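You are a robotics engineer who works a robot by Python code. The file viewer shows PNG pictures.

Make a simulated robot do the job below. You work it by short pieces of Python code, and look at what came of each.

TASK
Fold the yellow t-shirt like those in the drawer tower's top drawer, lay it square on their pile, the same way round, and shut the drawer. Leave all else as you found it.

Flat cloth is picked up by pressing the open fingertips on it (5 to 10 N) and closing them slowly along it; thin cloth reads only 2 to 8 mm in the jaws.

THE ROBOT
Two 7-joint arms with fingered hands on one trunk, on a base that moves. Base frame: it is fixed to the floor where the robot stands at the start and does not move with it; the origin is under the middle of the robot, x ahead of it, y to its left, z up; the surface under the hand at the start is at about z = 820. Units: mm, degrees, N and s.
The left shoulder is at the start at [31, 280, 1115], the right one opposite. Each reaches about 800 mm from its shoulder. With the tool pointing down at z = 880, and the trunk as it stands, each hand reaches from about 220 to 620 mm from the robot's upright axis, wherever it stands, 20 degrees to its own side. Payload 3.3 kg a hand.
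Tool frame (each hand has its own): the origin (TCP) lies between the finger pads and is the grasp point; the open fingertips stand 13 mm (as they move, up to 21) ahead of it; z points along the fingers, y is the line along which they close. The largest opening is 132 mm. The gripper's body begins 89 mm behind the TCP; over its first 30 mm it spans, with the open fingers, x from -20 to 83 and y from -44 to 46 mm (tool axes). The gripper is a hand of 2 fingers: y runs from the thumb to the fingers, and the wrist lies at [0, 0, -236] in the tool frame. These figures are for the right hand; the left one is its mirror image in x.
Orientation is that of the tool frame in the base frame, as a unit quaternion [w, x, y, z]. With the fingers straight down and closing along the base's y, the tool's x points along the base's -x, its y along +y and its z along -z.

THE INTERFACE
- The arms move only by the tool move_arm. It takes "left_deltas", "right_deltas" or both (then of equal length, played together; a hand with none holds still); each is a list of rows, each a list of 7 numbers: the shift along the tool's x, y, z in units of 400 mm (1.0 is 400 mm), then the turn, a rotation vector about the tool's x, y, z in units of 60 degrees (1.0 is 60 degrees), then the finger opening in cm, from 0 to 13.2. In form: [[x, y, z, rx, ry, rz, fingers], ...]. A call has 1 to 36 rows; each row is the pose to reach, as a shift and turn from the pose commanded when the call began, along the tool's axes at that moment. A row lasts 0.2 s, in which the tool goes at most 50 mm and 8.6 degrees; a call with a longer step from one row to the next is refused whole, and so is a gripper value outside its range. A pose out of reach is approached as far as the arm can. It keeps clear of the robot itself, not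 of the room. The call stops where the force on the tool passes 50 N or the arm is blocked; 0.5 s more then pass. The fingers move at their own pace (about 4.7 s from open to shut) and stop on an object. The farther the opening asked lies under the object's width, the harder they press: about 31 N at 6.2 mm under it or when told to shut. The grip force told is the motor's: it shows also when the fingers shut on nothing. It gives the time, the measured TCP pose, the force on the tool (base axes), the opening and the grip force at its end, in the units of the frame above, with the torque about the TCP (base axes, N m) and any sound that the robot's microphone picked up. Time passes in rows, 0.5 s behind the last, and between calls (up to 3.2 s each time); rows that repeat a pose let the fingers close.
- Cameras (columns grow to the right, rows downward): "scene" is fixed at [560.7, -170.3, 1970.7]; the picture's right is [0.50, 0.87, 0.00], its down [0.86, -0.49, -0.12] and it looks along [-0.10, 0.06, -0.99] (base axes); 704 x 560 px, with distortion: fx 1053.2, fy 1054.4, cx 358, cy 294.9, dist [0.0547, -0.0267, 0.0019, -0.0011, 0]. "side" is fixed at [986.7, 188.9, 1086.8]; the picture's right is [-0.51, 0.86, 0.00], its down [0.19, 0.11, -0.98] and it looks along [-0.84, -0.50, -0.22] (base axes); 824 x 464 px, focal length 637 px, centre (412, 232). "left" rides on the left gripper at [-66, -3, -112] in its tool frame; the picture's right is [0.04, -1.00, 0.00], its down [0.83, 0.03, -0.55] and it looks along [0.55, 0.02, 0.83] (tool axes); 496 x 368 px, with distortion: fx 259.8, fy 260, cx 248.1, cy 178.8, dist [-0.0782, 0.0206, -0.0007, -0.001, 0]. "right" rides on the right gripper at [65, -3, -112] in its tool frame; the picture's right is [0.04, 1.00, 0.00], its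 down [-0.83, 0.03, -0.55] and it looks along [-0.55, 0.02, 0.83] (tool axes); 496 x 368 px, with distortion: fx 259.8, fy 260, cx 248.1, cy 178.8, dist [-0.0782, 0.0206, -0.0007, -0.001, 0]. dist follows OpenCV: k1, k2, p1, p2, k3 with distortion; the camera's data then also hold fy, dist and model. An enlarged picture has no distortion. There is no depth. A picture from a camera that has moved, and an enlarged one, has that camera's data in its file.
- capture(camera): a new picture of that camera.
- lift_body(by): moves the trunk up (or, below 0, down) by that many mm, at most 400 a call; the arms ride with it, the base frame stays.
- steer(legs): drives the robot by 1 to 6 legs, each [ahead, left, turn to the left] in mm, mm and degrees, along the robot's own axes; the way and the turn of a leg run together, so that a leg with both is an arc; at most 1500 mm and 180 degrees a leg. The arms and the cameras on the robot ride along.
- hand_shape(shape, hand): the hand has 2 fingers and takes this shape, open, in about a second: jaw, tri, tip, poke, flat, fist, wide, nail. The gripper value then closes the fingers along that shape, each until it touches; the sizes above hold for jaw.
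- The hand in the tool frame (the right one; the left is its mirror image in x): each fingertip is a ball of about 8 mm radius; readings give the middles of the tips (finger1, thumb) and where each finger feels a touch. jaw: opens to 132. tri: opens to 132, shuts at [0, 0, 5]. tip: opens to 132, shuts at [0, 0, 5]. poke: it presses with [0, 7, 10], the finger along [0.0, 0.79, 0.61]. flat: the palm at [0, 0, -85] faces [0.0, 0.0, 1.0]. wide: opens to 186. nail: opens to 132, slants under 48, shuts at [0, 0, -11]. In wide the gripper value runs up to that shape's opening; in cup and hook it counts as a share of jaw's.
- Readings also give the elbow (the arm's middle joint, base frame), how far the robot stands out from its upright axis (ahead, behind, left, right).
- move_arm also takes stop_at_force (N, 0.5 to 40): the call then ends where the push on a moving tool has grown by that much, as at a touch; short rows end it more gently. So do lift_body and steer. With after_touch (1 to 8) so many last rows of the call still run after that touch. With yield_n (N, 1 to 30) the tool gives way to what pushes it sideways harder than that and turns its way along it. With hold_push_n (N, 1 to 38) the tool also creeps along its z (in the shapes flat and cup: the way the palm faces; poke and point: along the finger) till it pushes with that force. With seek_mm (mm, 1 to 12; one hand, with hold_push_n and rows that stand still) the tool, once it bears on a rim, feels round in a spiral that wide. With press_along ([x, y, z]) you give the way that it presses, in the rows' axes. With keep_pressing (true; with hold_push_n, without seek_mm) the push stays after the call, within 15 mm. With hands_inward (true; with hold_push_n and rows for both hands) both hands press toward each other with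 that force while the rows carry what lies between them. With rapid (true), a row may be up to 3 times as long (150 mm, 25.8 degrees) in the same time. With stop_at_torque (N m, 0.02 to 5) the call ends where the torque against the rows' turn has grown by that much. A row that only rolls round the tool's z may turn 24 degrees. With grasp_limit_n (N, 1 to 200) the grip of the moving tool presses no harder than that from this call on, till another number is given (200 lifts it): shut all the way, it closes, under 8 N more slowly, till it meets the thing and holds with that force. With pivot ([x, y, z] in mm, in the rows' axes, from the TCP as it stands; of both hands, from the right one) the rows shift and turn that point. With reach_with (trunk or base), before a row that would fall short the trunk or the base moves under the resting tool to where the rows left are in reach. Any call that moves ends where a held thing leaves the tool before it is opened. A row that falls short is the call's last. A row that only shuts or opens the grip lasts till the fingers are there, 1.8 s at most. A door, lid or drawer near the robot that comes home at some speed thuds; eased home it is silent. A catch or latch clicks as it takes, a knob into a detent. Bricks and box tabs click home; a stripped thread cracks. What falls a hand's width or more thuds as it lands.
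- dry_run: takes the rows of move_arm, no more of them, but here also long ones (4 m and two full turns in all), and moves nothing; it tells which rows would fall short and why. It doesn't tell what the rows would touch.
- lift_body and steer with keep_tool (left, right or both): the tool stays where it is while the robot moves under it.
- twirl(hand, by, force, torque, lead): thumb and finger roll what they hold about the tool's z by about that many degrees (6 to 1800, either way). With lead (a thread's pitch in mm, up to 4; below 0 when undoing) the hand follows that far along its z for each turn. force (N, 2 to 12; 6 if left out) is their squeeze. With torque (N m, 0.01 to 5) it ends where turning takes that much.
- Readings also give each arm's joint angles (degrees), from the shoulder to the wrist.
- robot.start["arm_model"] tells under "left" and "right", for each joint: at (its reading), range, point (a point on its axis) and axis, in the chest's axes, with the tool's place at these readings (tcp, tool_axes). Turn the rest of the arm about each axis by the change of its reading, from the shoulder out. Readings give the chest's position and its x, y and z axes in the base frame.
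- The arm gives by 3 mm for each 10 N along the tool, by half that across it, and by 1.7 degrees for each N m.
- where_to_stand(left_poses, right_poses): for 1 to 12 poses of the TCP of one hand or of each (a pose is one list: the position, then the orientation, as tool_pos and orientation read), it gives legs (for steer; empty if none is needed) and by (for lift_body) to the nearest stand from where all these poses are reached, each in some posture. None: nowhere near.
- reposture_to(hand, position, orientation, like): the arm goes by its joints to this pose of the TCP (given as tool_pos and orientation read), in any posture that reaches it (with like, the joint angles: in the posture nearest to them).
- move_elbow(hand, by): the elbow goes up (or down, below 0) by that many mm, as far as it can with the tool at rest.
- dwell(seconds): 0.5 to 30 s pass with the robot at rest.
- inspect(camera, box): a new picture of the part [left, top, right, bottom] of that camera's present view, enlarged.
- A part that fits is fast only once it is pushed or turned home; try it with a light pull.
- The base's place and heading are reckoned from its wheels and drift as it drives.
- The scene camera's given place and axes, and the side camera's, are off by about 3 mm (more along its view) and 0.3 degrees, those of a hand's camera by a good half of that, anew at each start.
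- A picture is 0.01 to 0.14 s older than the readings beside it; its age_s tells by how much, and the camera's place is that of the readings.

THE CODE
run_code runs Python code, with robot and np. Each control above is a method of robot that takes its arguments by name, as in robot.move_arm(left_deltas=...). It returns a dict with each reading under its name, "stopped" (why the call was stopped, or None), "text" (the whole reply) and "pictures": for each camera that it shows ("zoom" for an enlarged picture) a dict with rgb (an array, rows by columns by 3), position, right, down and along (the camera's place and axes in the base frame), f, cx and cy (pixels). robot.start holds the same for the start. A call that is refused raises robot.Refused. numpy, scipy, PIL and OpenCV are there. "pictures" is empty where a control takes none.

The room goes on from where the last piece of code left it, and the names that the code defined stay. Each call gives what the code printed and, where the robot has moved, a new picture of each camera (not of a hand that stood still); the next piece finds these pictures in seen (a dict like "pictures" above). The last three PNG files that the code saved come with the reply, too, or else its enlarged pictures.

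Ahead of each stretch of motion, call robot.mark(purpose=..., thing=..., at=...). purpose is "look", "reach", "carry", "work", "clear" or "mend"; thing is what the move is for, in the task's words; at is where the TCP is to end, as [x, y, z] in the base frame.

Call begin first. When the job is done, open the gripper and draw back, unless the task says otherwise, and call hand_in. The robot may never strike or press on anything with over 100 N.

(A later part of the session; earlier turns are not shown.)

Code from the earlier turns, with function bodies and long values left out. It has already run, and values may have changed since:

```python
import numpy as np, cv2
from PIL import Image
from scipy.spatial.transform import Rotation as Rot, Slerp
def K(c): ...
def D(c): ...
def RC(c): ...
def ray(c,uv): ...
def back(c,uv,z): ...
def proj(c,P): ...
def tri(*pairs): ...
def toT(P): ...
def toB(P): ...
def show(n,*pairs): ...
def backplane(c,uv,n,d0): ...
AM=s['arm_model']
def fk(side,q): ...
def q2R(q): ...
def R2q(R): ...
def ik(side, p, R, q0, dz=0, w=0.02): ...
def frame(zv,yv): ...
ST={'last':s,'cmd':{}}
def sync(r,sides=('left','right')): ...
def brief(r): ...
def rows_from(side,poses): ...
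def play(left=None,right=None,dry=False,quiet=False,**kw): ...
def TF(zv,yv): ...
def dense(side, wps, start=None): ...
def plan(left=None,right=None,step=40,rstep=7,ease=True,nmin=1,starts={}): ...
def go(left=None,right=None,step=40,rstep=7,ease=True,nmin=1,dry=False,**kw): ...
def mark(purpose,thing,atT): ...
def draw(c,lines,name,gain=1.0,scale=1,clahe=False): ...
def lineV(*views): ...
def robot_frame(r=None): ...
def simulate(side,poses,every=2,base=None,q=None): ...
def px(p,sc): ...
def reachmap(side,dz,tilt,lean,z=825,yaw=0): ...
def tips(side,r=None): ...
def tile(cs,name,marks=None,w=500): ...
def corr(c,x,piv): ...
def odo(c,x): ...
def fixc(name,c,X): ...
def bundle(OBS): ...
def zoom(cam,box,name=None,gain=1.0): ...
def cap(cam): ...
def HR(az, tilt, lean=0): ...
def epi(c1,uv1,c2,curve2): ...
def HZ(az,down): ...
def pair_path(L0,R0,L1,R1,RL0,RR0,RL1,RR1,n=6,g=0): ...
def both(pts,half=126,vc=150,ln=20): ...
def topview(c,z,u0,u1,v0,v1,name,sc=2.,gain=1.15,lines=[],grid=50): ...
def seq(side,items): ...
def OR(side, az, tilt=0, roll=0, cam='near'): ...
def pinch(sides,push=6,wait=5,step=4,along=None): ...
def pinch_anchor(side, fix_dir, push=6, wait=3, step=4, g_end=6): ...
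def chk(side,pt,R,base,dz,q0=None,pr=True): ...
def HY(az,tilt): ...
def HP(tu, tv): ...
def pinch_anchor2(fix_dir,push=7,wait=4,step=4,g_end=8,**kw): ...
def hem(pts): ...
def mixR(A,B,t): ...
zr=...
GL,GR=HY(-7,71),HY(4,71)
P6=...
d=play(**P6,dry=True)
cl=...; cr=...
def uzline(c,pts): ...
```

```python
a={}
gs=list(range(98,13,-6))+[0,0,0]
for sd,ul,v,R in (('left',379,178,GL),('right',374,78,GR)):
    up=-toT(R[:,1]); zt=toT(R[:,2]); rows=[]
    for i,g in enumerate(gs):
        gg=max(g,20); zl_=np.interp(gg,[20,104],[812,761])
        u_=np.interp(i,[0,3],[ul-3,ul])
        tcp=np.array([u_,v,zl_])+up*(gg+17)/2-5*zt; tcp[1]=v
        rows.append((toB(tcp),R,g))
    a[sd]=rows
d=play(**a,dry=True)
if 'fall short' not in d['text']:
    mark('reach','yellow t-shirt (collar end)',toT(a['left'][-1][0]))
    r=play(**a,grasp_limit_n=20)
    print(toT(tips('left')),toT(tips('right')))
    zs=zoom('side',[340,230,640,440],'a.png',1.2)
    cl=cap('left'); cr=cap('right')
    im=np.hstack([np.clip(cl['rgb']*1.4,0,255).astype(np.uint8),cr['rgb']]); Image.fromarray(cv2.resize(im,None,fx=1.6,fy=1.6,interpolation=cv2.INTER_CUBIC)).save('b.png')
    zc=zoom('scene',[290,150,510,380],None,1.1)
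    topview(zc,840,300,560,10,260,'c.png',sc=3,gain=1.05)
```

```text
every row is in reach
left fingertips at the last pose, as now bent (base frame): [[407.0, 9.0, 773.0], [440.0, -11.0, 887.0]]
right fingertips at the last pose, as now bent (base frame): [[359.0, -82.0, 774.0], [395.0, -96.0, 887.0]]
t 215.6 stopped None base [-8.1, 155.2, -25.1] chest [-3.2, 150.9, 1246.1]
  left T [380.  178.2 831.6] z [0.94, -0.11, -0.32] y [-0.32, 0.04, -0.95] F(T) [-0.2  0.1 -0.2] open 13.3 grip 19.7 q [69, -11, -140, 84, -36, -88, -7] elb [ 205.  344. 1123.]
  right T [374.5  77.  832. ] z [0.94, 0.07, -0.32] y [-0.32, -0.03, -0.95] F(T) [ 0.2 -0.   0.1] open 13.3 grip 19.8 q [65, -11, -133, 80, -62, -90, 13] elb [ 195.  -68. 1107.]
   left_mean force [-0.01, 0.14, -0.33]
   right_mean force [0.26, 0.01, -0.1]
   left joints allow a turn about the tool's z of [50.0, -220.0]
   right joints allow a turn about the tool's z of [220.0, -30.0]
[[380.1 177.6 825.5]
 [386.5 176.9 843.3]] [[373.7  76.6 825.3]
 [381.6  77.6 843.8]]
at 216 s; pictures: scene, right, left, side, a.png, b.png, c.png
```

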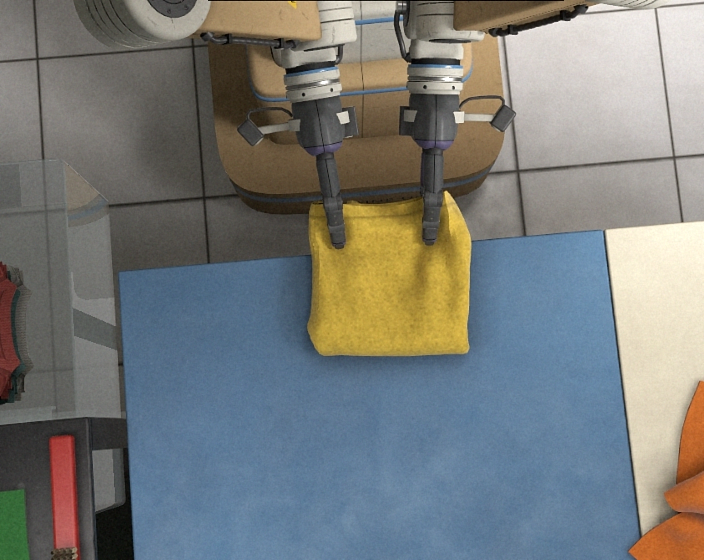

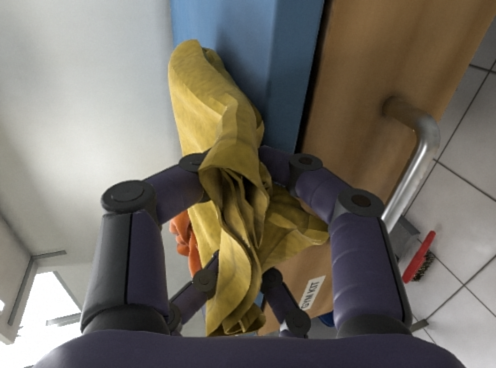

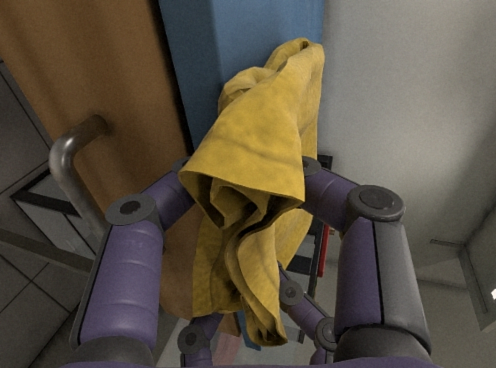

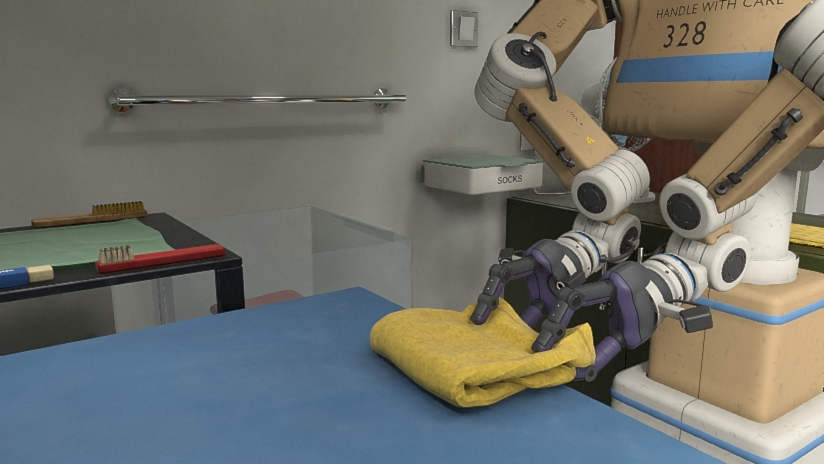

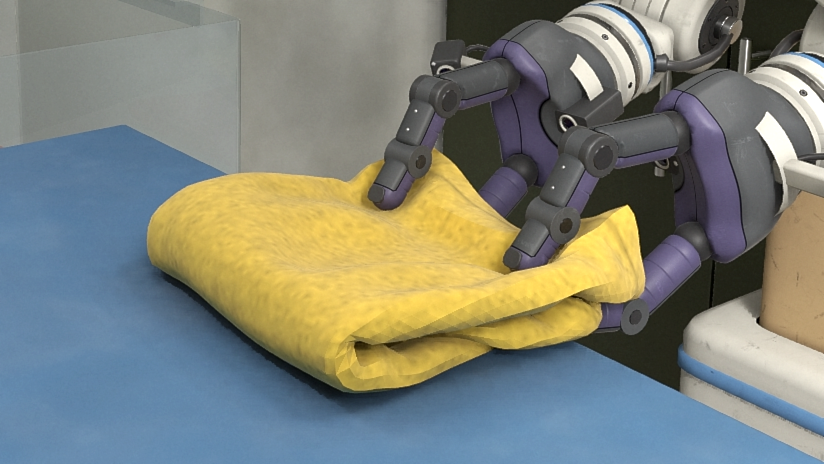

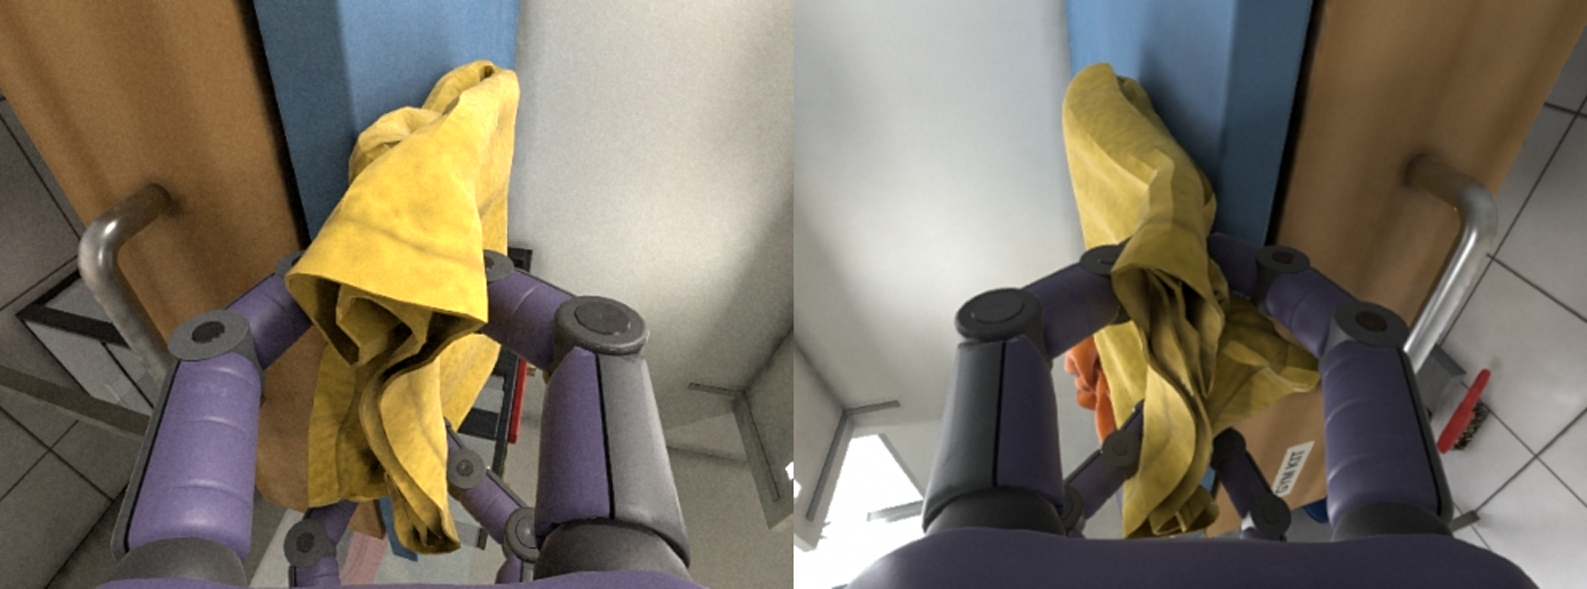

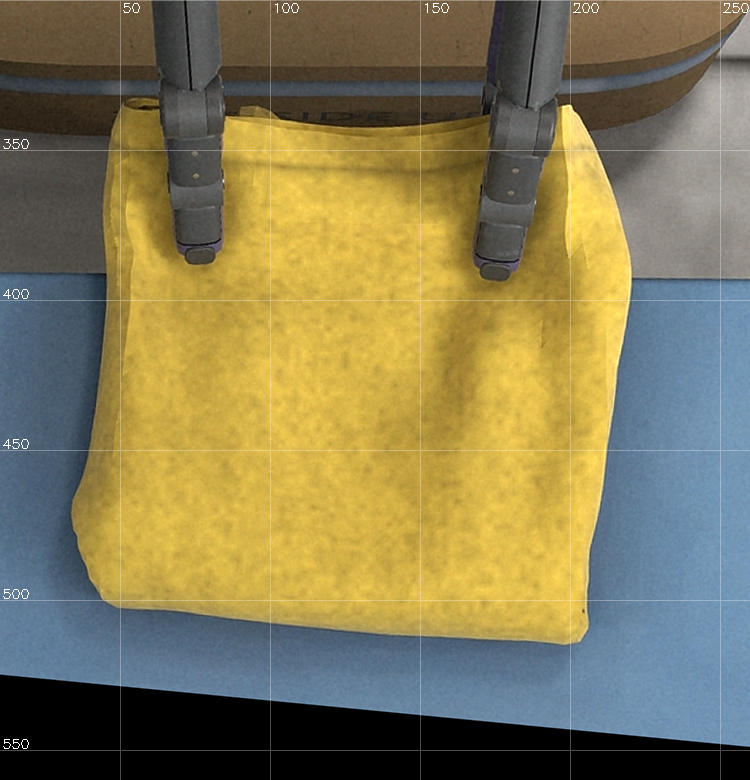

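```python
RG=np.array(AM['left']['range'])
def segd(p0,p1,q0,q1):
    t=np.linspace(0,1,12)[:,None]; A=p0+(p1-p0)*t; B=q0+(q1-q0)*t
    return np.linalg.norm(A[:,None]-B[None],axis=2).min()
def solve(side,pt,R,base,dz,q0):
    o=toB([base[0],base[1],0]); Rb=Rot.from_euler('z',base[2]-24.85,degrees=True).as_matrix()
    q,e,pts=ik(side,Rb.T@(toB(pt)-o),Rb.T@R,q0,dz,w=0.01)
    return q,e,toT(pts@Rb.T+o),pts
def show2(vz,oL,oR,base,dz,qL,qR,uc=431):
    v,z=vz
    qL,eL,PL,pl=solve('left',[uc-50.5,v,z],HP(*oL),base,dz,qL); qR,eR,PR,pr_=solve('right',[uc+50.5,v,z],HP(*oR),base,dz,qR)
    d=min(segd(PL[3],PL[5],PR[3],PR[5]),segd(PL[5],PL[5],PR[5],PR[5]))
    print(vz,'L',qL.round().astype(int),round(eL),'R',qR.round().astype(int),round(eR),'d',round(d),'elbR',PR[3].round(),'wrL(rel)',pl[5].round(),'wrR(rel)',pr_[5].round())
    return qL,qR
for base,dz in (((50,-240,-10),-30),((40,-280,0),-30),((20,-300,0),-60),((60,-200,-20),-30)):
    print(base,dz); qL=[100,10,-110,100,-50,0,-90]; qR=[100,10,-110,100,-50,0,90]
    for vz,oL,oR in (((-470,870),(5,-35),(10,0)),((-420,820),(4,-32),(15,0)),((-362,752),(2,-30),(18,0)),((-300,770),(2,-30),(18,0))):
        qL,qR=show2(vz,oL,oR,base,dz,qL,qR)
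```

```text
(50, -240, -10) -30
(-470, 870) L [ 126  -23 -100  132  -68  -39 -172] 170 R [  94   -9   10    2  -84 -101  172] 74 d 332 elbR [ 327. -532. 1116.] wrL(rel) [ 152.   34. 1038.] wrR(rel) [ 516. -135. 1109.]
(-420, 820) L [ 109  -23 -105  135  -84  -46 -172] 157 R [ 91 -15 -19   2 -79 -72 172] 90 d 306 elbR [ 326. -488. 1104.] wrL(rel) [149.  60. 996.] wrR(rel) [ 504.  -85. 1055.]
(-362, 752) L [ 101  -23 -117  137  -84  -55 -172] 150 R [ 84 -23 -37   2 -65 -57 172] 89 d 260 elbR [ 316. -440. 1065.] wrL(rel) [148.  93. 949.] wrR(rel) [480. -26. 978.]
(-300, 770) L [ 102  -19 -119  144  -84  -55 -172] 129 R [  34  -23  -27   86  -33 -110  144] 0 d 196 elbR [ 213. -426.  873.] wrL(rel) [153. 124. 958.] wrR(rel) [363.   3. 995.]
(40, -280, 0) -30
(-470, 870) L [ 115  -23  -95  139  -84  -46 -172] 194 R [  92   -4   18    2  -82 -109  172] 104 d 384 elbR [ 367. -550. 1108.] wrL(rel) [ 136.   57. 1031.] wrR(rel) [ 530. -183. 1107.]
(-420, 820) L [ 110  -23 -104  142  -84  -50 -172] 183 R [ 90 -11 -10   2 -74 -82 172] 115 d 341 elbR [ 361. -498. 1097.] wrL(rel) [ 140.   81. 1000.] wrR(rel) [ 521. -114. 1053.]
(-362, 752) L [ 102  -23 -119  143  -84  -60 -172] 178 R [ 82 -22 -30   2 -58 -67 172] 107 d 277 elbR [ 340. -439. 1059.] wrL(rel) [144. 115. 955.] wrR(rel) [492. -33. 974.]
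(-300, 770) L [ 102  -23 -124  144  -84  -63 -172] 159 R [  33  -23  -21   88  -43 -114  156] 0 d 210 elbR [ 231. -437.  871.] wrL(rel) [149. 131. 947.] wrR(rel) [368. -20. 995.]
(20, -300, 0) -60
(-470, 870) L [ 118  -23  -94  139  -84  -44 -172] 195 R [  96   -7   20    2  -78 -111  172] 86 d 369 elbR [ 344. -555. 1097.] wrL(rel) [ 137.   55. 1010.] wrR(rel) [ 527. -158. 1111.]
(-420, 820) L [ 114  -23 -103  142  -84  -48 -172] 185 R [ 93 -14  -6   2 -71 -87 172] 97 d 327 elbR [ 337. -508. 1084.] wrL(rel) [143.  80. 980.] wrR(rel) [ 518.  -92. 1057.]
(-362, 752) L [ 106  -23 -118  144  -84  -58 -172] 179 R [ 86 -23 -26   2 -58 -71 172] 90 d 268 elbR [ 320. -455. 1048.] wrL(rel) [149. 115. 936.] wrR(rel) [493. -21. 979.]
(-300, 770) L [ 106  -23 -124  144  -84  -61 -172] 169 R [  41  -23  -26   82  -26 -113  148] 0 d 200 elbR [ 238. -455.  864.] wrL(rel) [156. 129. 924.] wrR(rel) [388.   0. 995.]
(60, -200, -20) -30
(-470, 870) L [ 151  -23 -115  122  -32  -20 -172] 143 R [ 95 -13  -3   2 -84 -86 167] 46 d 258 elbR [ 285. -511. 1124.] wrL(rel) [ 197.    7. 1073.] wrR(rel) [ 505. -103. 1107.]
(-420, 820) L [ 123  -23 -111  130  -64  -39 -172] 135 R [ 94 -19 -35   2 -82 -55 172] 63 d 265 elbR [ 288. -463. 1111.] wrL(rel) [ 173.   46. 1004.] wrR(rel) [ 488.  -58. 1056.]
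(-362, 752) L [ 107  -23 -120  133  -72  -50 -172] 126 R [  33  -23  -16   85  -46 -107  137] 0 d 218 elbR [ 185. -415.  869.] wrL(rel) [163.  81. 950.] wrR(rel) [383. -33. 977.]
(-300, 770) L [ 102  -12 -115  144  -84  -51 -172] 102 R [  36  -23  -36   83  -14 -106  125] 0 d 187 elbR [ 193. -409.  878.] wrL(rel) [165. 126. 967.] wrR(rel) [362.  25. 995.]
at 216 s; pictures: none, as the robot has not moved
```

```python
def pairpose(c,az,tL,lL,tR,lR,half=50.6):
    d=np.array([-np.sin(np.radians(az)),np.cos(np.radians(az)),0]); c=np.array(c,float)
    return (c+half*d,HR(az,tL,lL),0),(c-half*d,HR(az,tR,lR),0)
W=[pairpose([385,128,880],-3,55,-7,55,4),pairpose([400,128,960],-3,25,-8,25,6),pairpose([400,128,1020],10,5,-10,10,8),pairpose([380,100,1030],50,-15,-10,10,0),pairpose([340,20,1030],100,-35,-5,0,-10)]
P7=plan(left=[w[0] for w in W],right=[w[1] for w in W],step=35)
qL=simulate('left',P7['left'],3); qR=simulate('right',P7['right'],3)
```

```text
0 [382. 178. 842.] [  72.   -6. -132.   90.  -39.  -88.  -10.] 0.0 elb [ 225.  364. 1126.]
3 [391. 179. 898.] [ 66.   8. -87. 100. -75. -74. -13.] 0.0 elb [ 226.  428. 1116.]
6 [402. 179. 953.] [ 85.   7. -82.  92. -84. -34. -11.] 0.0 elb [ 254.  423. 1209.]
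9 [ 394.  178. 1015.] [102.   3. -87.  74. -84.   1. -10.] 0.0 elb [ 253.  402. 1291.]
12 [ 374.  168. 1026.] [104.   2. -88.  70. -84.  11.   5.] 0.0 elb [ 251.  398. 1301.]
15 [ 346.  139. 1030.] [101.   2. -83.  73. -84.  12.  28.] 0.0 elb [ 253.  399. 1289.]
18 [ 324.  103. 1030.] [ 95.   4. -76.  83. -81.   4.  55.] 0.0 elb [ 256.  411. 1261.]
21 [ 303.   53. 1030.] [ 89.   2. -72.  92. -77.  -8.  81.] 0.0 elb [ 256.  398. 1234.]
24 [ 290.   11. 1030.] [ 86.  -4. -72.  94. -75. -19.  99.] 0.0 elb [ 252.  370. 1221.]
0 [377.  78. 842.] [  67.   -7. -124.   85.  -67.  -91.   10.] 0.0 elb [ 211.  -87. 1104.]
3 [385.  77. 898.] [ 45.   4. -60.  98. -84. -93. -31.] 0.0 elb [ 166. -140. 1037.]
6 [396.  77. 953.] [  30.  -23.   -9.   98.  -62. -112. -105.] 0.0 elb [ 109.  -26. 1022.]
8 [403.  78. 996.] [  41.  -17.  -22.   94.   -0. -115. -155.] 11.2 elb [ 151.  -51. 1043.]
9 [ 407.   78. 1015.] [  46.  -20.  -16.   85.    0. -115. -162.] 29.3 elb [ 167.  -36. 1068.]
10 [ 410.   78. 1021.] [  51.  -22.  -12.   77.    0. -115. -169.] 36.0 elb [ 180.  -30. 1088.]
11 [ 412.   77. 1024.] [  53.  -23.   -9.   74.   -5. -115. -172.] 36.8 elb [ 184.  -27. 1095.]
12 [ 414.   76. 1026.] [  54.  -23.   -6.   73.  -13. -115. -172.] 40.2 elb [ 186.  -27. 1098.]
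13 [ 416.   74. 1028.] [  57.  -23.   -2.   68.  -22. -115. -172.] 47.2 elb [ 194.  -29. 1110.]
14 [ 418.   72. 1029.] [  67.  -23.   11.   53.  -35. -115. -172.] 50.1 elb [ 216.  -35. 1151.]
15 [ 419.   69. 1030.] [  84.  -20.   28.   18.  -84. -115. -131.] 30.0 elb [ 241.  -59. 1227.]
16 [ 419.   66. 1030.] [  84.  -19.   27.   17.  -84. -115. -137.] 29.7 elb [ 241.  -60. 1229.]
17 [ 418.   63. 1030.] [  85.  -19.   27.   17.  -84. -115. -143.] 30.9 elb [ 242.  -60. 1231.]
18 [ 415.   59. 1030.] [  85.  -19.   26.   16.  -84. -115. -150.] 33.6 elb [ 242.  -61. 1234.]
19 [ 412.   54. 1030.] [  86.  -19.   25.   15.  -84. -115. -156.] 37.5 elb [ 242.  -62. 1237.]
20 [ 408.   49. 1030.] [  95.  -15.    0.    2.  -84.  -89. -160.] 40.8 elb [ 242.  -68. 1283.]
21 [ 403.   43. 1030.] [  95.  -15.    1.    2.  -84.  -91. -167.] 47.0 elb [ 242.  -68. 1282.]
22 [ 397.   36. 1030.] [  95.  -16.    2.    2.  -84.  -93. -172.] 54.7 elb [ 241.  -65. 1282.]
23 [ 392.   31. 1030.] [  95.  -18.    1.    2.  -84.  -95. -172.] 65.9 elb [ 238.  -55. 1282.]
24 [ 390.   29. 1030.] [  95.  -19.    1.    2.  -84.  -96. -172.] 72.7 elb [ 237.  -50. 1281.]
at 216 s; pictures: none, as the robot has not moved
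```

```python
for base,dz in (((50,-240,-10),-30),((40,-280,0),-30),((80,-260,0),30),((60,-200,-20),-30),((80,-300,10),0)):
    print(base,dz); qL=[95,5,-95,100,-65,0,90]; qR=[100,10,-110,100,-50,0,-90]
    for vz,oL,oR in (((-470,870),(5,-35),(10,0)),((-420,820),(4,-32),(15,0)),((-362,752),(2,-30),(18,0)),((-300,770),(2,-30),(18,0))):
        qL,qR=show2(vz,oL,oR,base,dz,qL,qR)
```

```text
(50, -240, -10) -30
(-470, 870) L [ 98 -11 -87  85 -60 -10 106] 0 R [ 122   14 -116   92  -66   18 -112] 0 d 162 elbR [ 284. -611. 1213.] wrL(rel) [ 322.  -40. 1063.] wrR(rel) [ 424. -159. 1103.]
(-420, 820) L [ 93  -3 -91  95 -59 -13 106] 0 R [ 115    8 -116   96  -62    5 -102] 0 d 140 elbR [ 305. -583. 1184.] wrL(rel) [ 319.    0. 1020.] wrR(rel) [ 396. -113. 1048.]
(-362, 752) L [ 86   6 -97 102 -54 -17  99] 0 R [ 106   -4 -119   90  -59   -5  -96] 0 d 125 elbR [ 324. -529. 1135.] wrL(rel) [318.  52. 957.] wrR(rel) [374. -58. 977.]
(-300, 770) L [ 88  18 -96 116 -56 -17 101] 0 R [ 107  -15 -116   80  -62    0  -94] 0 d 125 elbR [ 319. -472. 1138.] wrL(rel) [307. 113. 975.] wrR(rel) [363.   3. 995.]
(40, -280, 0) -30
(-470, 870) L [ 98 -14 -88  82 -58  -4  97] 0 R [ 123   21 -114  102  -69   14 -100] 0 d 162 elbR [ 325. -641. 1213.] wrL(rel) [ 320.  -55. 1063.] wrR(rel) [ 400. -190. 1103.]
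(-420, 820) L [ 93  -6 -92  90 -57  -7  96] 0 R [ 115   13 -115  104  -66    2  -91] 0 d 140 elbR [ 347. -600. 1185.] wrL(rel) [ 324.  -15. 1020.] wrR(rel) [ 380. -140. 1048.]
(-362, 752) L [ 86   3 -98  96 -52 -10  88] 0 R [ 106    0 -118   95  -62   -8  -86] 0 d 125 elbR [ 363. -538. 1135.] wrL(rel) [332.  36. 957.] wrR(rel) [368. -82. 977.]
(-300, 770) L [ 89  16 -97 108 -53  -9  89] 0 R [ 106  -11 -115   83  -65   -2  -85] 0 d 125 elbR [ 352. -481. 1139.] wrL(rel) [332.  98. 975.] wrR(rel) [368. -20. 995.]
(80, -260, 0) 30
(-470, 870) L [ 90 -18 -93  83 -54 -14  98] 0 R [ 117   27 -117  115  -66    2  -94] 0 d 162 elbR [ 369. -648. 1243.] wrL(rel) [ 280.  -75. 1063.] wrR(rel) [ 360. -210. 1103.]
(-420, 820) L [ 86 -11 -98  90 -52 -16  96] 0 R [ 108   16 -118  114  -64  -11  -85] 0 d 140 elbR [ 395. -597. 1209.] wrL(rel) [ 284.  -35. 1020.] wrR(rel) [ 340. -160. 1048.]
(-362, 752) L [  79   -2 -105   94  -45  -18   87] 0 R [  97    3 -122  102  -61  -20  -82] 0 d 125 elbR [ 407. -529. 1153.] wrL(rel) [292.  16. 957.] wrR(rel) [ 328. -102.  977.]
(-300, 770) L [  82   10 -105  108  -46  -19   88] 0 R [  98   -8 -118   93  -65  -14  -79] 0 d 125 elbR [ 400. -474. 1158.] wrL(rel) [292.  78. 975.] wrR(rel) [328. -40. 995.]
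(60, -200, -20) -30
(-470, 870) L [ 99  -8 -87  87 -63 -14 115] 0 R [ 122    4 -121   80  -60   25 -122] 0 d 162 elbR [ 245. -564. 1212.] wrL(rel) [ 328.  -24. 1063.] wrR(rel) [ 450. -124. 1103.]
(-420, 820) L [ 93  -1 -91  98 -62 -18 116] 0 R [ 116    1 -119   87  -56   10 -112] 0 d 140 elbR [ 262. -550. 1185.] wrL(rel) [ 318.   15. 1020.] wrR(rel) [ 414.  -84. 1048.]
(-362, 752) L [ 85   8 -97 106 -56 -24 110] 0 R [ 106   -9 -121   83  -53   -1 -106] 0 d 125 elbR [ 284. -507. 1136.] wrL(rel) [308.  65. 957.] wrR(rel) [383. -33. 977.]
(-300, 770) L [ 88  20 -96 121 -59 -25 115] 0 R [ 108  -19 -118   76  -57    3 -102] 0 d 125 elbR [ 284. -454. 1140.] wrL(rel) [287. 124. 975.] wrR(rel) [362.  25. 995.]
(80, -300, 10) 0
(-470, 870) L [ 94 -20 -90  84 -55  -6  94] 0 R [ 123   32 -115  127  -70    5  -78] 0 d 162 elbR [ 414. -661. 1235.] wrL(rel) [ 270.  -83. 1063.] wrR(rel) [ 325. -230. 1103.]
(-420, 820) L [ 90 -13 -95  91 -54  -9  91] 0 R [ 114   19 -117  124  -69   -8  -68] 0 d 140 elbR [ 441. -594. 1205.] wrL(rel) [ 280.  -45. 1020.] wrR(rel) [ 314. -177. 1048.]
(-362, 752) L [  83   -4 -102   94  -49  -10   82] 0 R [ 103    5 -121  111  -66  -18  -65] 0 d 125 elbR [ 449. -519. 1150.] wrL(rel) [297.   4. 957.] wrR(rel) [ 313. -118.  977.]
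(-300, 770) L [  86    9 -101  105  -50   -9   82] 0 R [ 104   -5 -117  100  -69  -10  -65] 0 d 125 elbR [ 435. -469. 1157.] wrL(rel) [308.  65. 975.] wrR(rel) [323. -57. 995.]
at 216 s; pictures: none, as the robot has not moved
```

```python
def rel2now(pt,base,dzs):
    # a point planned for the stand 'base' with trunk dzs, expressed for the present stand
    o,Rb,dz=robot_frame(); o2=toB([base[0],base[1],0]); R2=Rot.from_euler('z',base[2]-24.85,degrees=True).as_matrix()
    return toT(Rb@R2.T@(toB(pt)-o2)+o)+np.array([0,0,dz-dzs]), Rb@R2.T
print(rel2now([431,-462,870],(50,-235,-10),-30)[0])
for name,W in {
 'A':[pairpose([385,128,875],-3,58,-7,58,4),pairpose([410,128,935],-3,36,-8,36,6),pairpose([420,125,995],5,18,-9,18,7),pairpose([395,85,1025],40,-8,-9,10,6),pairpose([360,20,1030],75,-24,-8,2,1),pairpose([340,-18,1030],100,-30,-7,-3,-4)],
 'B':[pairpose([385,128,870],-3,52,-7,52,4),pairpose([400,128,915],-3,25,-8,25,6),pairpose([410,125,985],5,12,-9,12,7),pairpose([390,85,1025],40,-8,-9,10,6),pairpose([360,20,1030],75,-24,-8,2,1),pairpose([340,-18,1030],100,-30,-7,-3,-4)]}.items():
    P7=plan(left=[w[0] for w in W],right=[w[1] for w in W],step=35)
    print(name,len(P7['left'])); d=play(**P7,dry=True)
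```

```text
[ 341.4  -21.8 1030.7]
A 24
left hand would fall short: row 18, 19, 20, 21, 22, 23, 24 (row 18: the arm would meet the other arm; short by 22.0 mm and 7.0 degrees; another posture of the arm reaches the last pose; with reach_with the robot looks for a place from which the rows are in reach)
right hand would fall short: row 7, 9, 10, 11, 12, 13, 14, 15, 16, 17, 18, 19, 20, 21, 22, 23, 24 (row 7: the arm would meet the robot's body; short by 4.0 mm and 1.0 degrees; another posture of the arm reaches the last pose; with reach_with the robot looks for a place from which the rows are in reach)
left fingertips at the last pose, as now bent (base frame): [[250.0, -152.0, 1032.0], [255.0, -137.0, 1021.0]]
right fingertips at the last pose, as now bent (base frame): [[346.0, -179.0, 1029.0], [352.0, -160.0, 1027.0]]
B 25
left hand would fall short: row 20, 21, 22, 23, 24, 25 (row 20: the arm would meet the other arm; short by 17.0 mm and 6.0 degrees; another posture of the arm reaches the last pose; with reach_with the robot looks for a place from which the rows are in reach)
left fingertips at the last pose, as now bent (base frame): [[250.0, -152.0, 1032.0], [255.0, -137.0, 1021.0]]
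right fingertips at the last pose, as now bent (base frame): [[346.0, -179.0, 1029.0], [352.0, -160.0, 1027.0]]
at 216 s; pictures: scene, side
```

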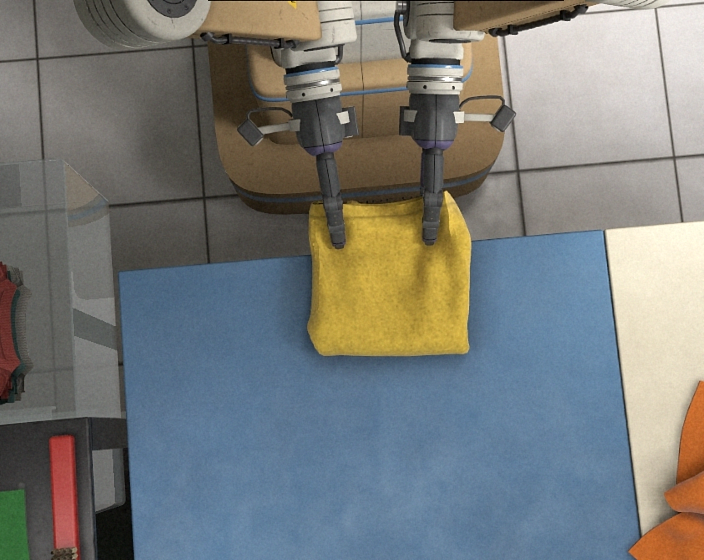

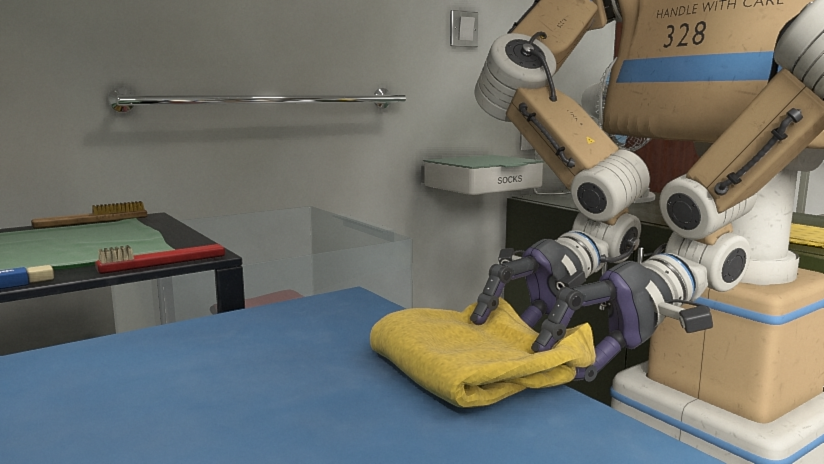

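```python
import re
def dry(W):
    L=[(toB(w[0][0]),w[0][1],0) for w in W]; Rr=[(toB(w[1][0]),w[1][1],0) for w in W]
    r=robot.dry_run(left_deltas=rows_from('left',L),right_deltas=rows_from('right',Rr))
    t=[l for l in r['text'].split('\n') if 'fingertips' not in l]
    return ' | '.join(re.sub(r'; another.*|; with reach.*','',x) for x in t)
W0=[pairpose([385,128,870],-3,52,-7,52,4),pairpose([400,128,915],-3,25,-8,25,6),pairpose([410,125,985],5,12,-9,12,7),pairpose([390,85,1025],40,-8,-9,10,6)]
for tL,lL,tR,lR in ((-30,-7,-3,-4),(-30,-7,5,-4),(-30,-7,12,-4),(-30,-7,0,4),(-30,-14,0,-4),(-20,-7,10,-4),(-40,-7,0,-4),(-10,-10,-10,10),(-35,-5,0,-10),(-20,-2,8,-18),(-22,-2,15,-13),(0,-10,20,0)):
    W=W0+[pairpose([360,20,1030],75,.8*tL,lL,tR*.6+4,lR*.6+2),pairpose([340,-18,1030],100,tL,lL,tR,lR)]
    print((tL,lL,tR,lR),dry(W))
```

```text
(-30, -7, -3, -4) every row is in reach
(-30, -7, 5, -4) every row is in reach
(-30, -7, 12, -4) every row is in reach
(-30, -7, 0, 4) every row is in reach
(-30, -14, 0, -4) every row is in reach
(-20, -7, 10, -4) left hand would fall short: row 6 (row 6: the arm would meet the robot's body; short by 53.0 mm and 23.0 degrees; no clear posture reaches the last pose from here; it does with the base -71.0 mm ahead and -71.0 to the left; it does with the tool turned by [-13.0, -7.0, 2.0] degrees about the base axes
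(-40, -7, 0, -4) every row is in reach
(-10, -10, -10, 10) left hand would fall short: row 5, 6 (row 5: the arm would meet the robot's body; short by 33.0 mm and 12.0 degrees; no clear posture reaches the last pose from here; it does with the base 0.0 mm ahead and -100.0 to the left; it does with the tool turned by [-29.0, 8.0, -5.0] degrees about the base axes | right hand would fall short: row 6 (row 6: joint 3 at its end (1 is at the shoulder); short by 23.0 mm and 29.0 degrees; the last pose is in reach with the trunk moved by 100.0 mm
(-35, -5, 0, -10) every row is in reach
(-20, -2, 8, -18) left hand would fall short: row 5, 6 (row 5: the arm would meet the robot's body; short by 28.0 mm and 11.0 degrees; no clear posture reaches the last pose from here; it does with the base -71.0 mm ahead and -71.0 to the left; it does with the tool turned by [-13.0, -7.0, 3.0] degrees about the base axes
(-22, -2, 15, -13) left hand would fall short: row 5, 6 (row 5: the arm would meet the robot's body; short by 13.0 mm and 5.0 degrees; no clear posture reaches the last pose from here; it does with the base -71.0 mm ahead and -71.0 to the left; it does with the tool turned by [-13.0, -7.0, 4.0] degrees about the base axes
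(0, -10, 20, 0) left hand would fall short: row 5, 6 (row 5: the arm would meet the robot's body; short by 56.0 mm and 22.0 degrees; no clear posture reaches the last pose from here; it does with the base 0.0 mm ahead and -200.0 to the left; it does with the tool turned by [-29.0, 8.0, -5.0] degrees about the base axes
at 216 s; pictures: scene, side
```

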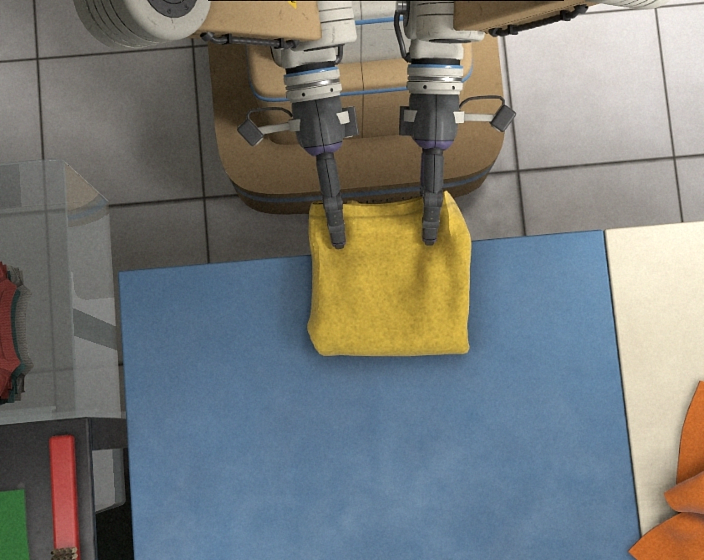

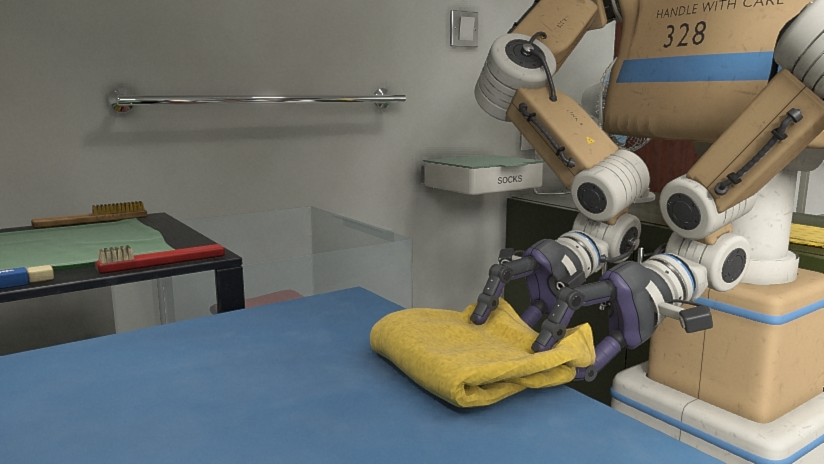

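```python
def dryd(W,step=35,pre=None):
    P=plan(left=[w[0] for w in W],right=[w[1] for w in W],step=step)
    n=len(P['left']); idx=np.unique(np.linspace(0,n-1,min(n,36)).round().astype(int))
    r=robot.dry_run(left_deltas=rows_from('left',[P['left'][i] for i in idx]),right_deltas=rows_from('right',[P['right'][i] for i in idx]))
    t=[l for l in r['text'].split('\n') if 'fingertips' not in l]
    return str(len(idx))+' '+' | '.join(re.sub(r'; another.*|; with reach.*|; no clear.*','',x) for x in t)
for tL,lL,tR,lR in ((-30,-7,-3,-4),(-30,-7,5,-4),(-30,-7,12,-4),(-30,-7,0,4),(-30,-14,0,-4),(-40,-7,0,-4),(-35,-5,0,-10),(-35,-10,8,0)):
    W=W0+[pairpose([360,20,1030],75,.8*tL,lL,tR*.6+4,lR*.6+2),pairpose([340,-18,1030],100,tL,lL,tR,lR)]
    print((tL,lL,tR,lR),dryd(W))
```

```text
(-30, -7, -3, -4) 25 left hand would fall short: row 19, 20, 21, 22, 23, 24, 25 (row 19: the arm would meet the other arm; short by 5.0 mm and 2.0 degrees
(-30, -7, 5, -4) 25 left hand would fall short: row 20, 21, 22, 23, 24, 25 (row 20: the arm would meet the other arm; short by 19.0 mm and 6.0 degrees
(-30, -7, 12, -4) 25 left hand would fall short: row 20, 21, 22, 23, 24, 25 (row 20: the arm would meet the other arm; short by 7.0 mm and 3.0 degrees
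(-30, -7, 0, 4) 25 left hand would fall short: row 19, 20, 21, 22, 23, 24, 25 (row 19: the arm would meet the other arm; short by 4.0 mm and 1.0 degrees
(-30, -14, 0, -4) 25 left hand would fall short: row 21, 22, 23, 24, 25 (row 21: the arm would meet the other arm; short by 15.0 mm and 5.0 degrees
(-40, -7, 0, -4) 25 left hand would fall short: row 22, 23, 24, 25 (row 22: the arm would meet the other arm; short by 11.0 mm and 4.0 degrees
(-35, -5, 0, -10) 25 left hand would fall short: row 20, 21, 22, 23, 24, 25 (row 20: the arm would meet the other arm; short by 7.0 mm and 3.0 degrees
(-35, -10, 8, 0) 25 left hand would fall short: row 21, 22, 23, 24, 25 (row 21: the arm would meet the other arm; short by 5.0 mm and 2.0 degrees
at 216 s; pictures: scene, side
```

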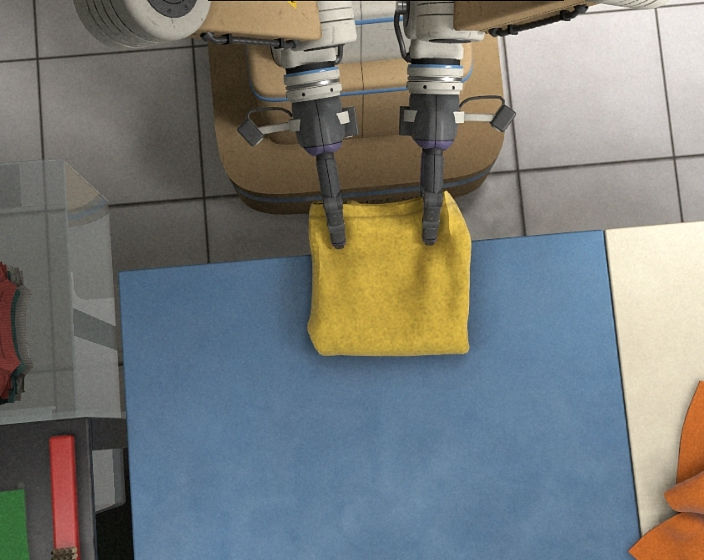

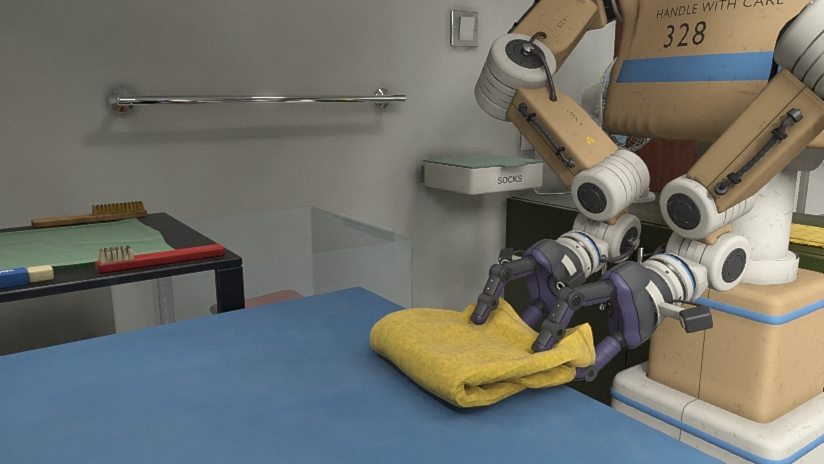

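```python
W=W0+[pairpose([360,20,1030],75,-24,-7,2.2,-.4),pairpose([340,-18,1030],100,-30,-7,-3,-4)]
P=plan(left=[w[0] for w in W],right=[w[1] for w in W],step=35)
print(robot.dry_run(left_deltas=rows_from('left',P['left']))['text'][:400])
far=[(p+toB([60,-150,0])*min(1,i/8),R,g) for i,(p,R,g) in enumerate(P['right'])]
print(robot.dry_run(left_deltas=rows_from('left',P['left']),right_deltas=rows_from('right',far))['text'][:600])
```

```text
every row is in reach
left fingertips at the last pose, as now bent (base frame): [[250.0, -152.0, 1032.0], [255.0, -137.0, 1021.0]]
every row is in reach
left fingertips at the last pose, as now bent (base frame): [[250.0, -152.0, 1032.0], [255.0, -137.0, 1021.0]]
right fingertips at the last pose, as now bent (base frame): [[338.0, -340.0, 1029.0], [343.0, -321.0, 1027.0]]
at 216 s; pictures: scene, side
```

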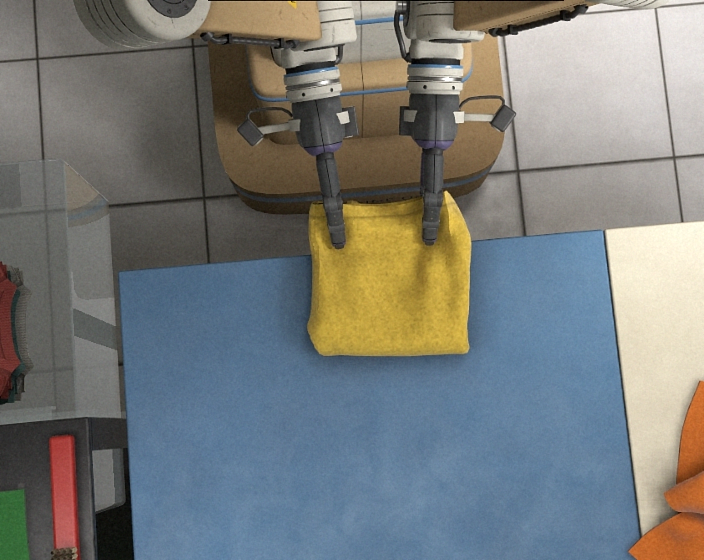

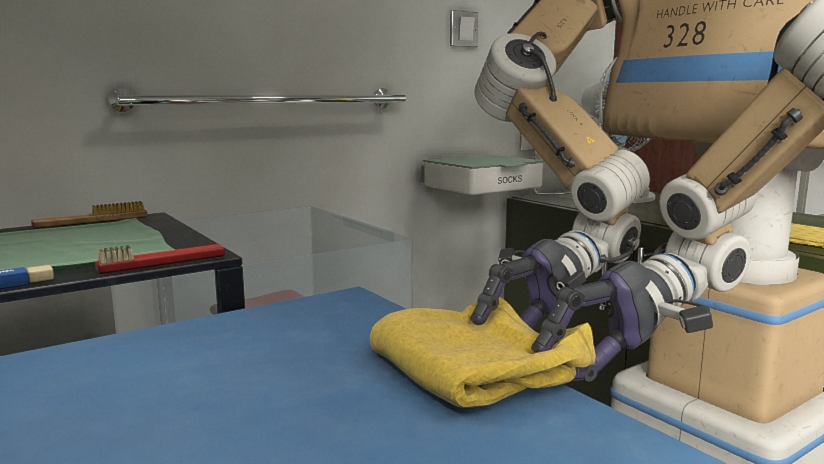

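```python
W1=[pairpose([390,128,868],-3,56,-7,56,4),pairpose([415,128,915],-3,32,-8,32,6),pairpose([425,126,965],0,17,-9,17,7),pairpose([420,120,1015],8,8,-9,12,7)]
P7=plan(left=[w[0] for w in W1],right=[w[1] for w in W1],step=24,rstep=6)
d=play(**P7,dry=True)
if 'fall short' not in d['text']:
    mark('carry','yellow t-shirt',W1[-1][0][0])
    r=play(**P7)
    zs=zoom('side',[330,130,690,400],'a.png',1.2)
    cl=cap('left'); cr=cap('right')
    im=np.hstack([np.clip(cl['rgb']*1.4,0,255).astype(np.uint8),cr['rgb']]); Image.fromarray(cv2.resize(im,None,fx=1.6,fy=1.6,interpolation=cv2.INTER_CUBIC)).save('b.png')
```

```text
every row is in reach
left fingertips at the last pose, as now bent (base frame): [[440.0, -18.0, 1013.0], [458.0, -23.0, 1014.0]]
right fingertips at the last pose, as now bent (base frame): [[409.0, -114.0, 1013.0], [428.0, -120.0, 1016.0]]
t 219.4 stopped None base [-8.1, 155.2, -25.1] chest [-1.7, 149.9, 1244.8]
  left T [ 412.4  170.2 1014.8] z [0.16, -0.13, -0.98] y [-0.98, -0.16, -0.14] F(T) [ 0.3  0.1 -0.6] open 11.6 grip 19.6 q [103, -4, -94, 59, -81, 8, -17] elb [ 233.  369. 1303.]
  right T [ 425.4   68.9 1015.9] z [0.19, 0.15, -0.97] y [-0.97, -0.11, -0.21] F(T) [ 0.2  0.1 -0.3] open 10.4 grip 20.3 q [106, 3, -102, 68, -73, 12, -30] elb [ 233. -134. 1318.]
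   left joints allow a turn about the tool's z of [190.0, -190.0]
   right joints allow a turn about the tool's z of [210.0, -170.0]
at 220 s; pictures: scene, right, left, side, a.png, b.png
```

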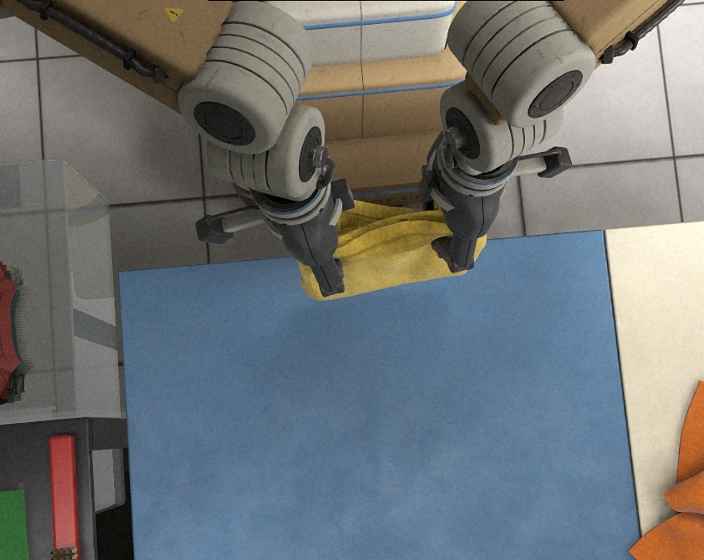

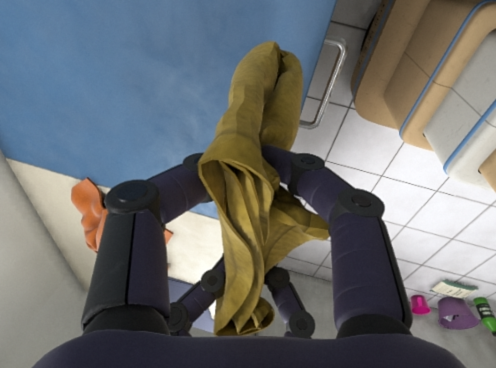

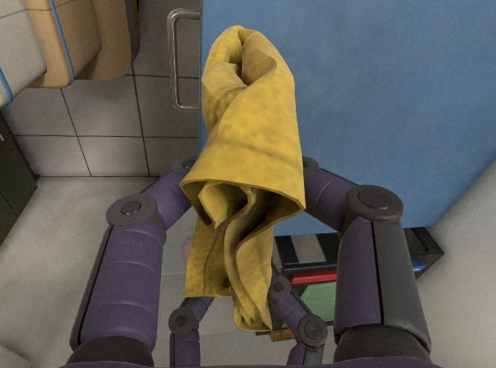

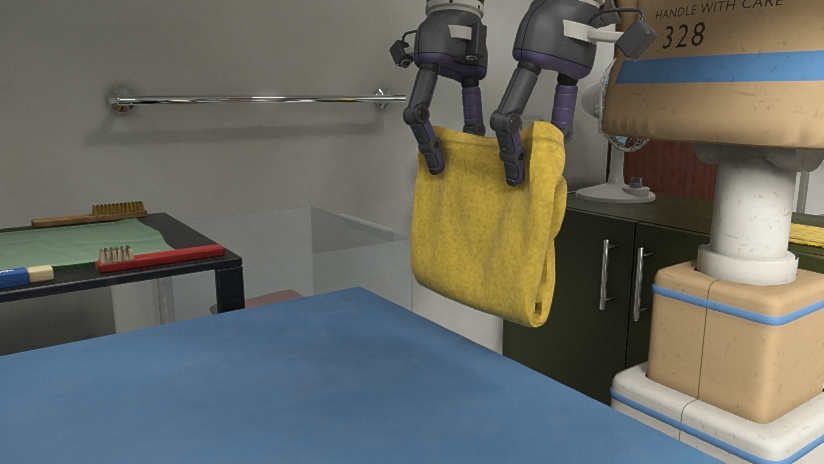

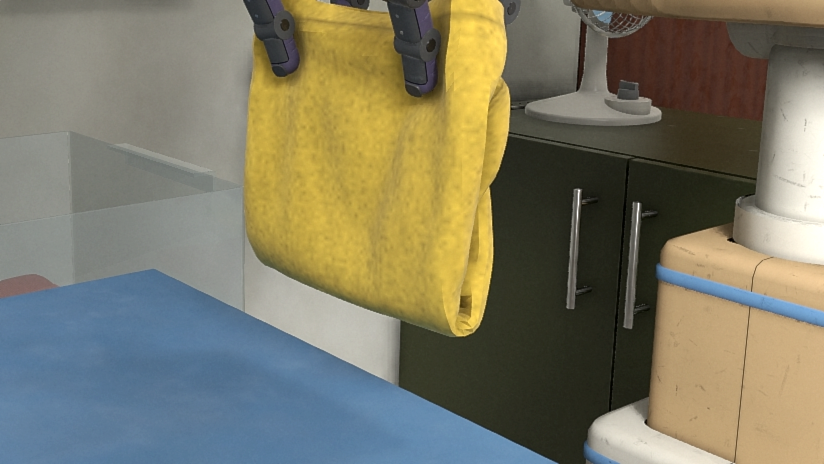

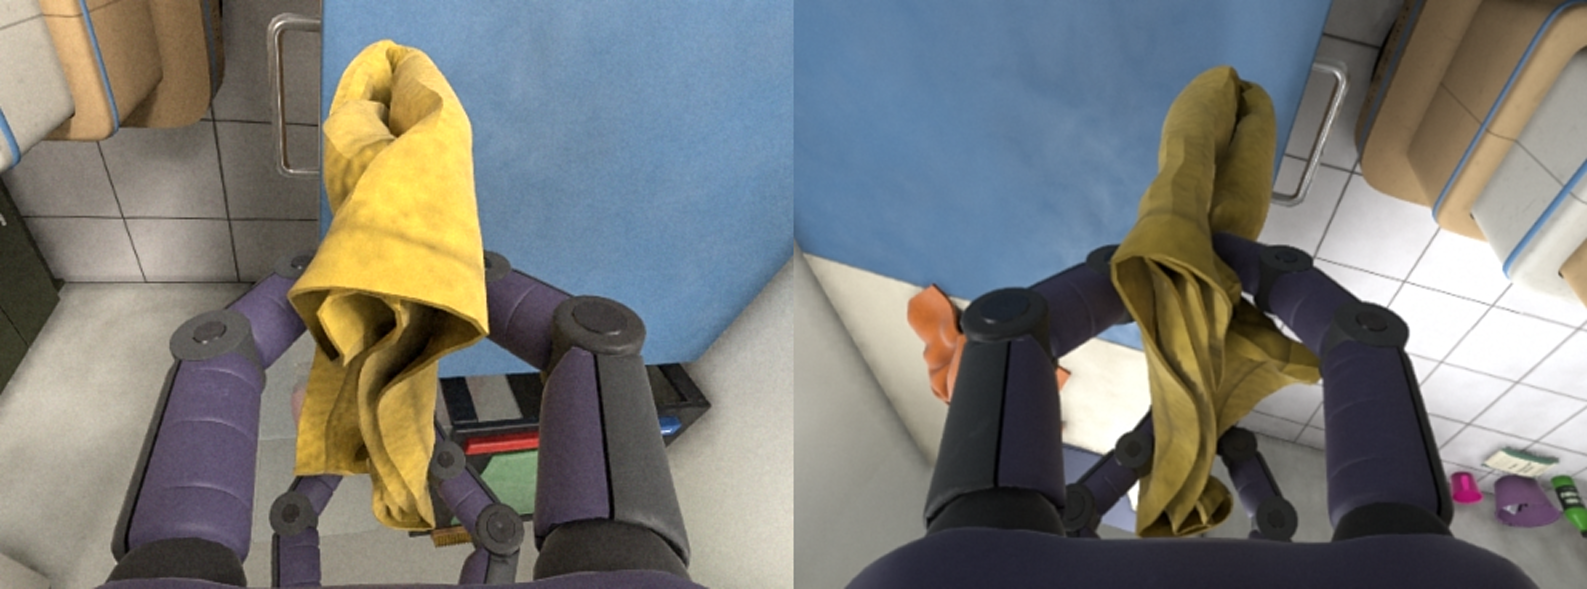

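```python
show('bottom L',(zs,(467,334)),(cl,(242,27)))
show('bottom R',(zs,(262,262)),(cr,(275,42)))
show('collar tip',(cl,(185,295)),(cr,(328,237)))
print(toT(tips('left')),toT(tips('right')))
for tL,lL,tR,lR in ((-30,-7,-3,-4),(-30,-7,5,-4),(-30,-7,0,4),(-40,-7,0,-4),(-35,-5,0,-10),(-35,-10,8,0)):
    W=[pairpose([395,85,1025],40,-8,-9,10,6),pairpose([360,20,1030],75,.8*tL,lL,tR*.6+4,lR*.6+2),pairpose([340,-18,1030],100,tL,lL,tR,lR)]
    print((tL,lL,tR,lR),dryd(W))
```

```text
bottom L base [470.5  11.2 884.7] T [422.2 207.9 884.7] [1.4, 1.4]
bottom R base [ 411.9 -142.5  884.4] T [433.7  43.8 884.4] [1.5, 1.5]
collar tip base [ 379.2  -85.3 1038.3] T [ 380.    82.  1038.3] [0.7, 0.7]
[[ 406.7  168.4 1010.6]
 [ 424.7  172.1 1013.3]] [[ 417.3   68.1 1010.8]
 [ 436.6   70.7 1015.1]]
(-30, -7, -3, -4) 15 every row is in reach
(-30, -7, 5, -4) 15 every row is in reach
(-30, -7, 0, 4) 15 every row is in reach
(-40, -7, 0, -4) 16 every row is in reach
(-35, -5, 0, -10) 15 every row is in reach
(-35, -10, 8, 0) 15 every row is in reach
at 223 s; pictures: scene, side
```

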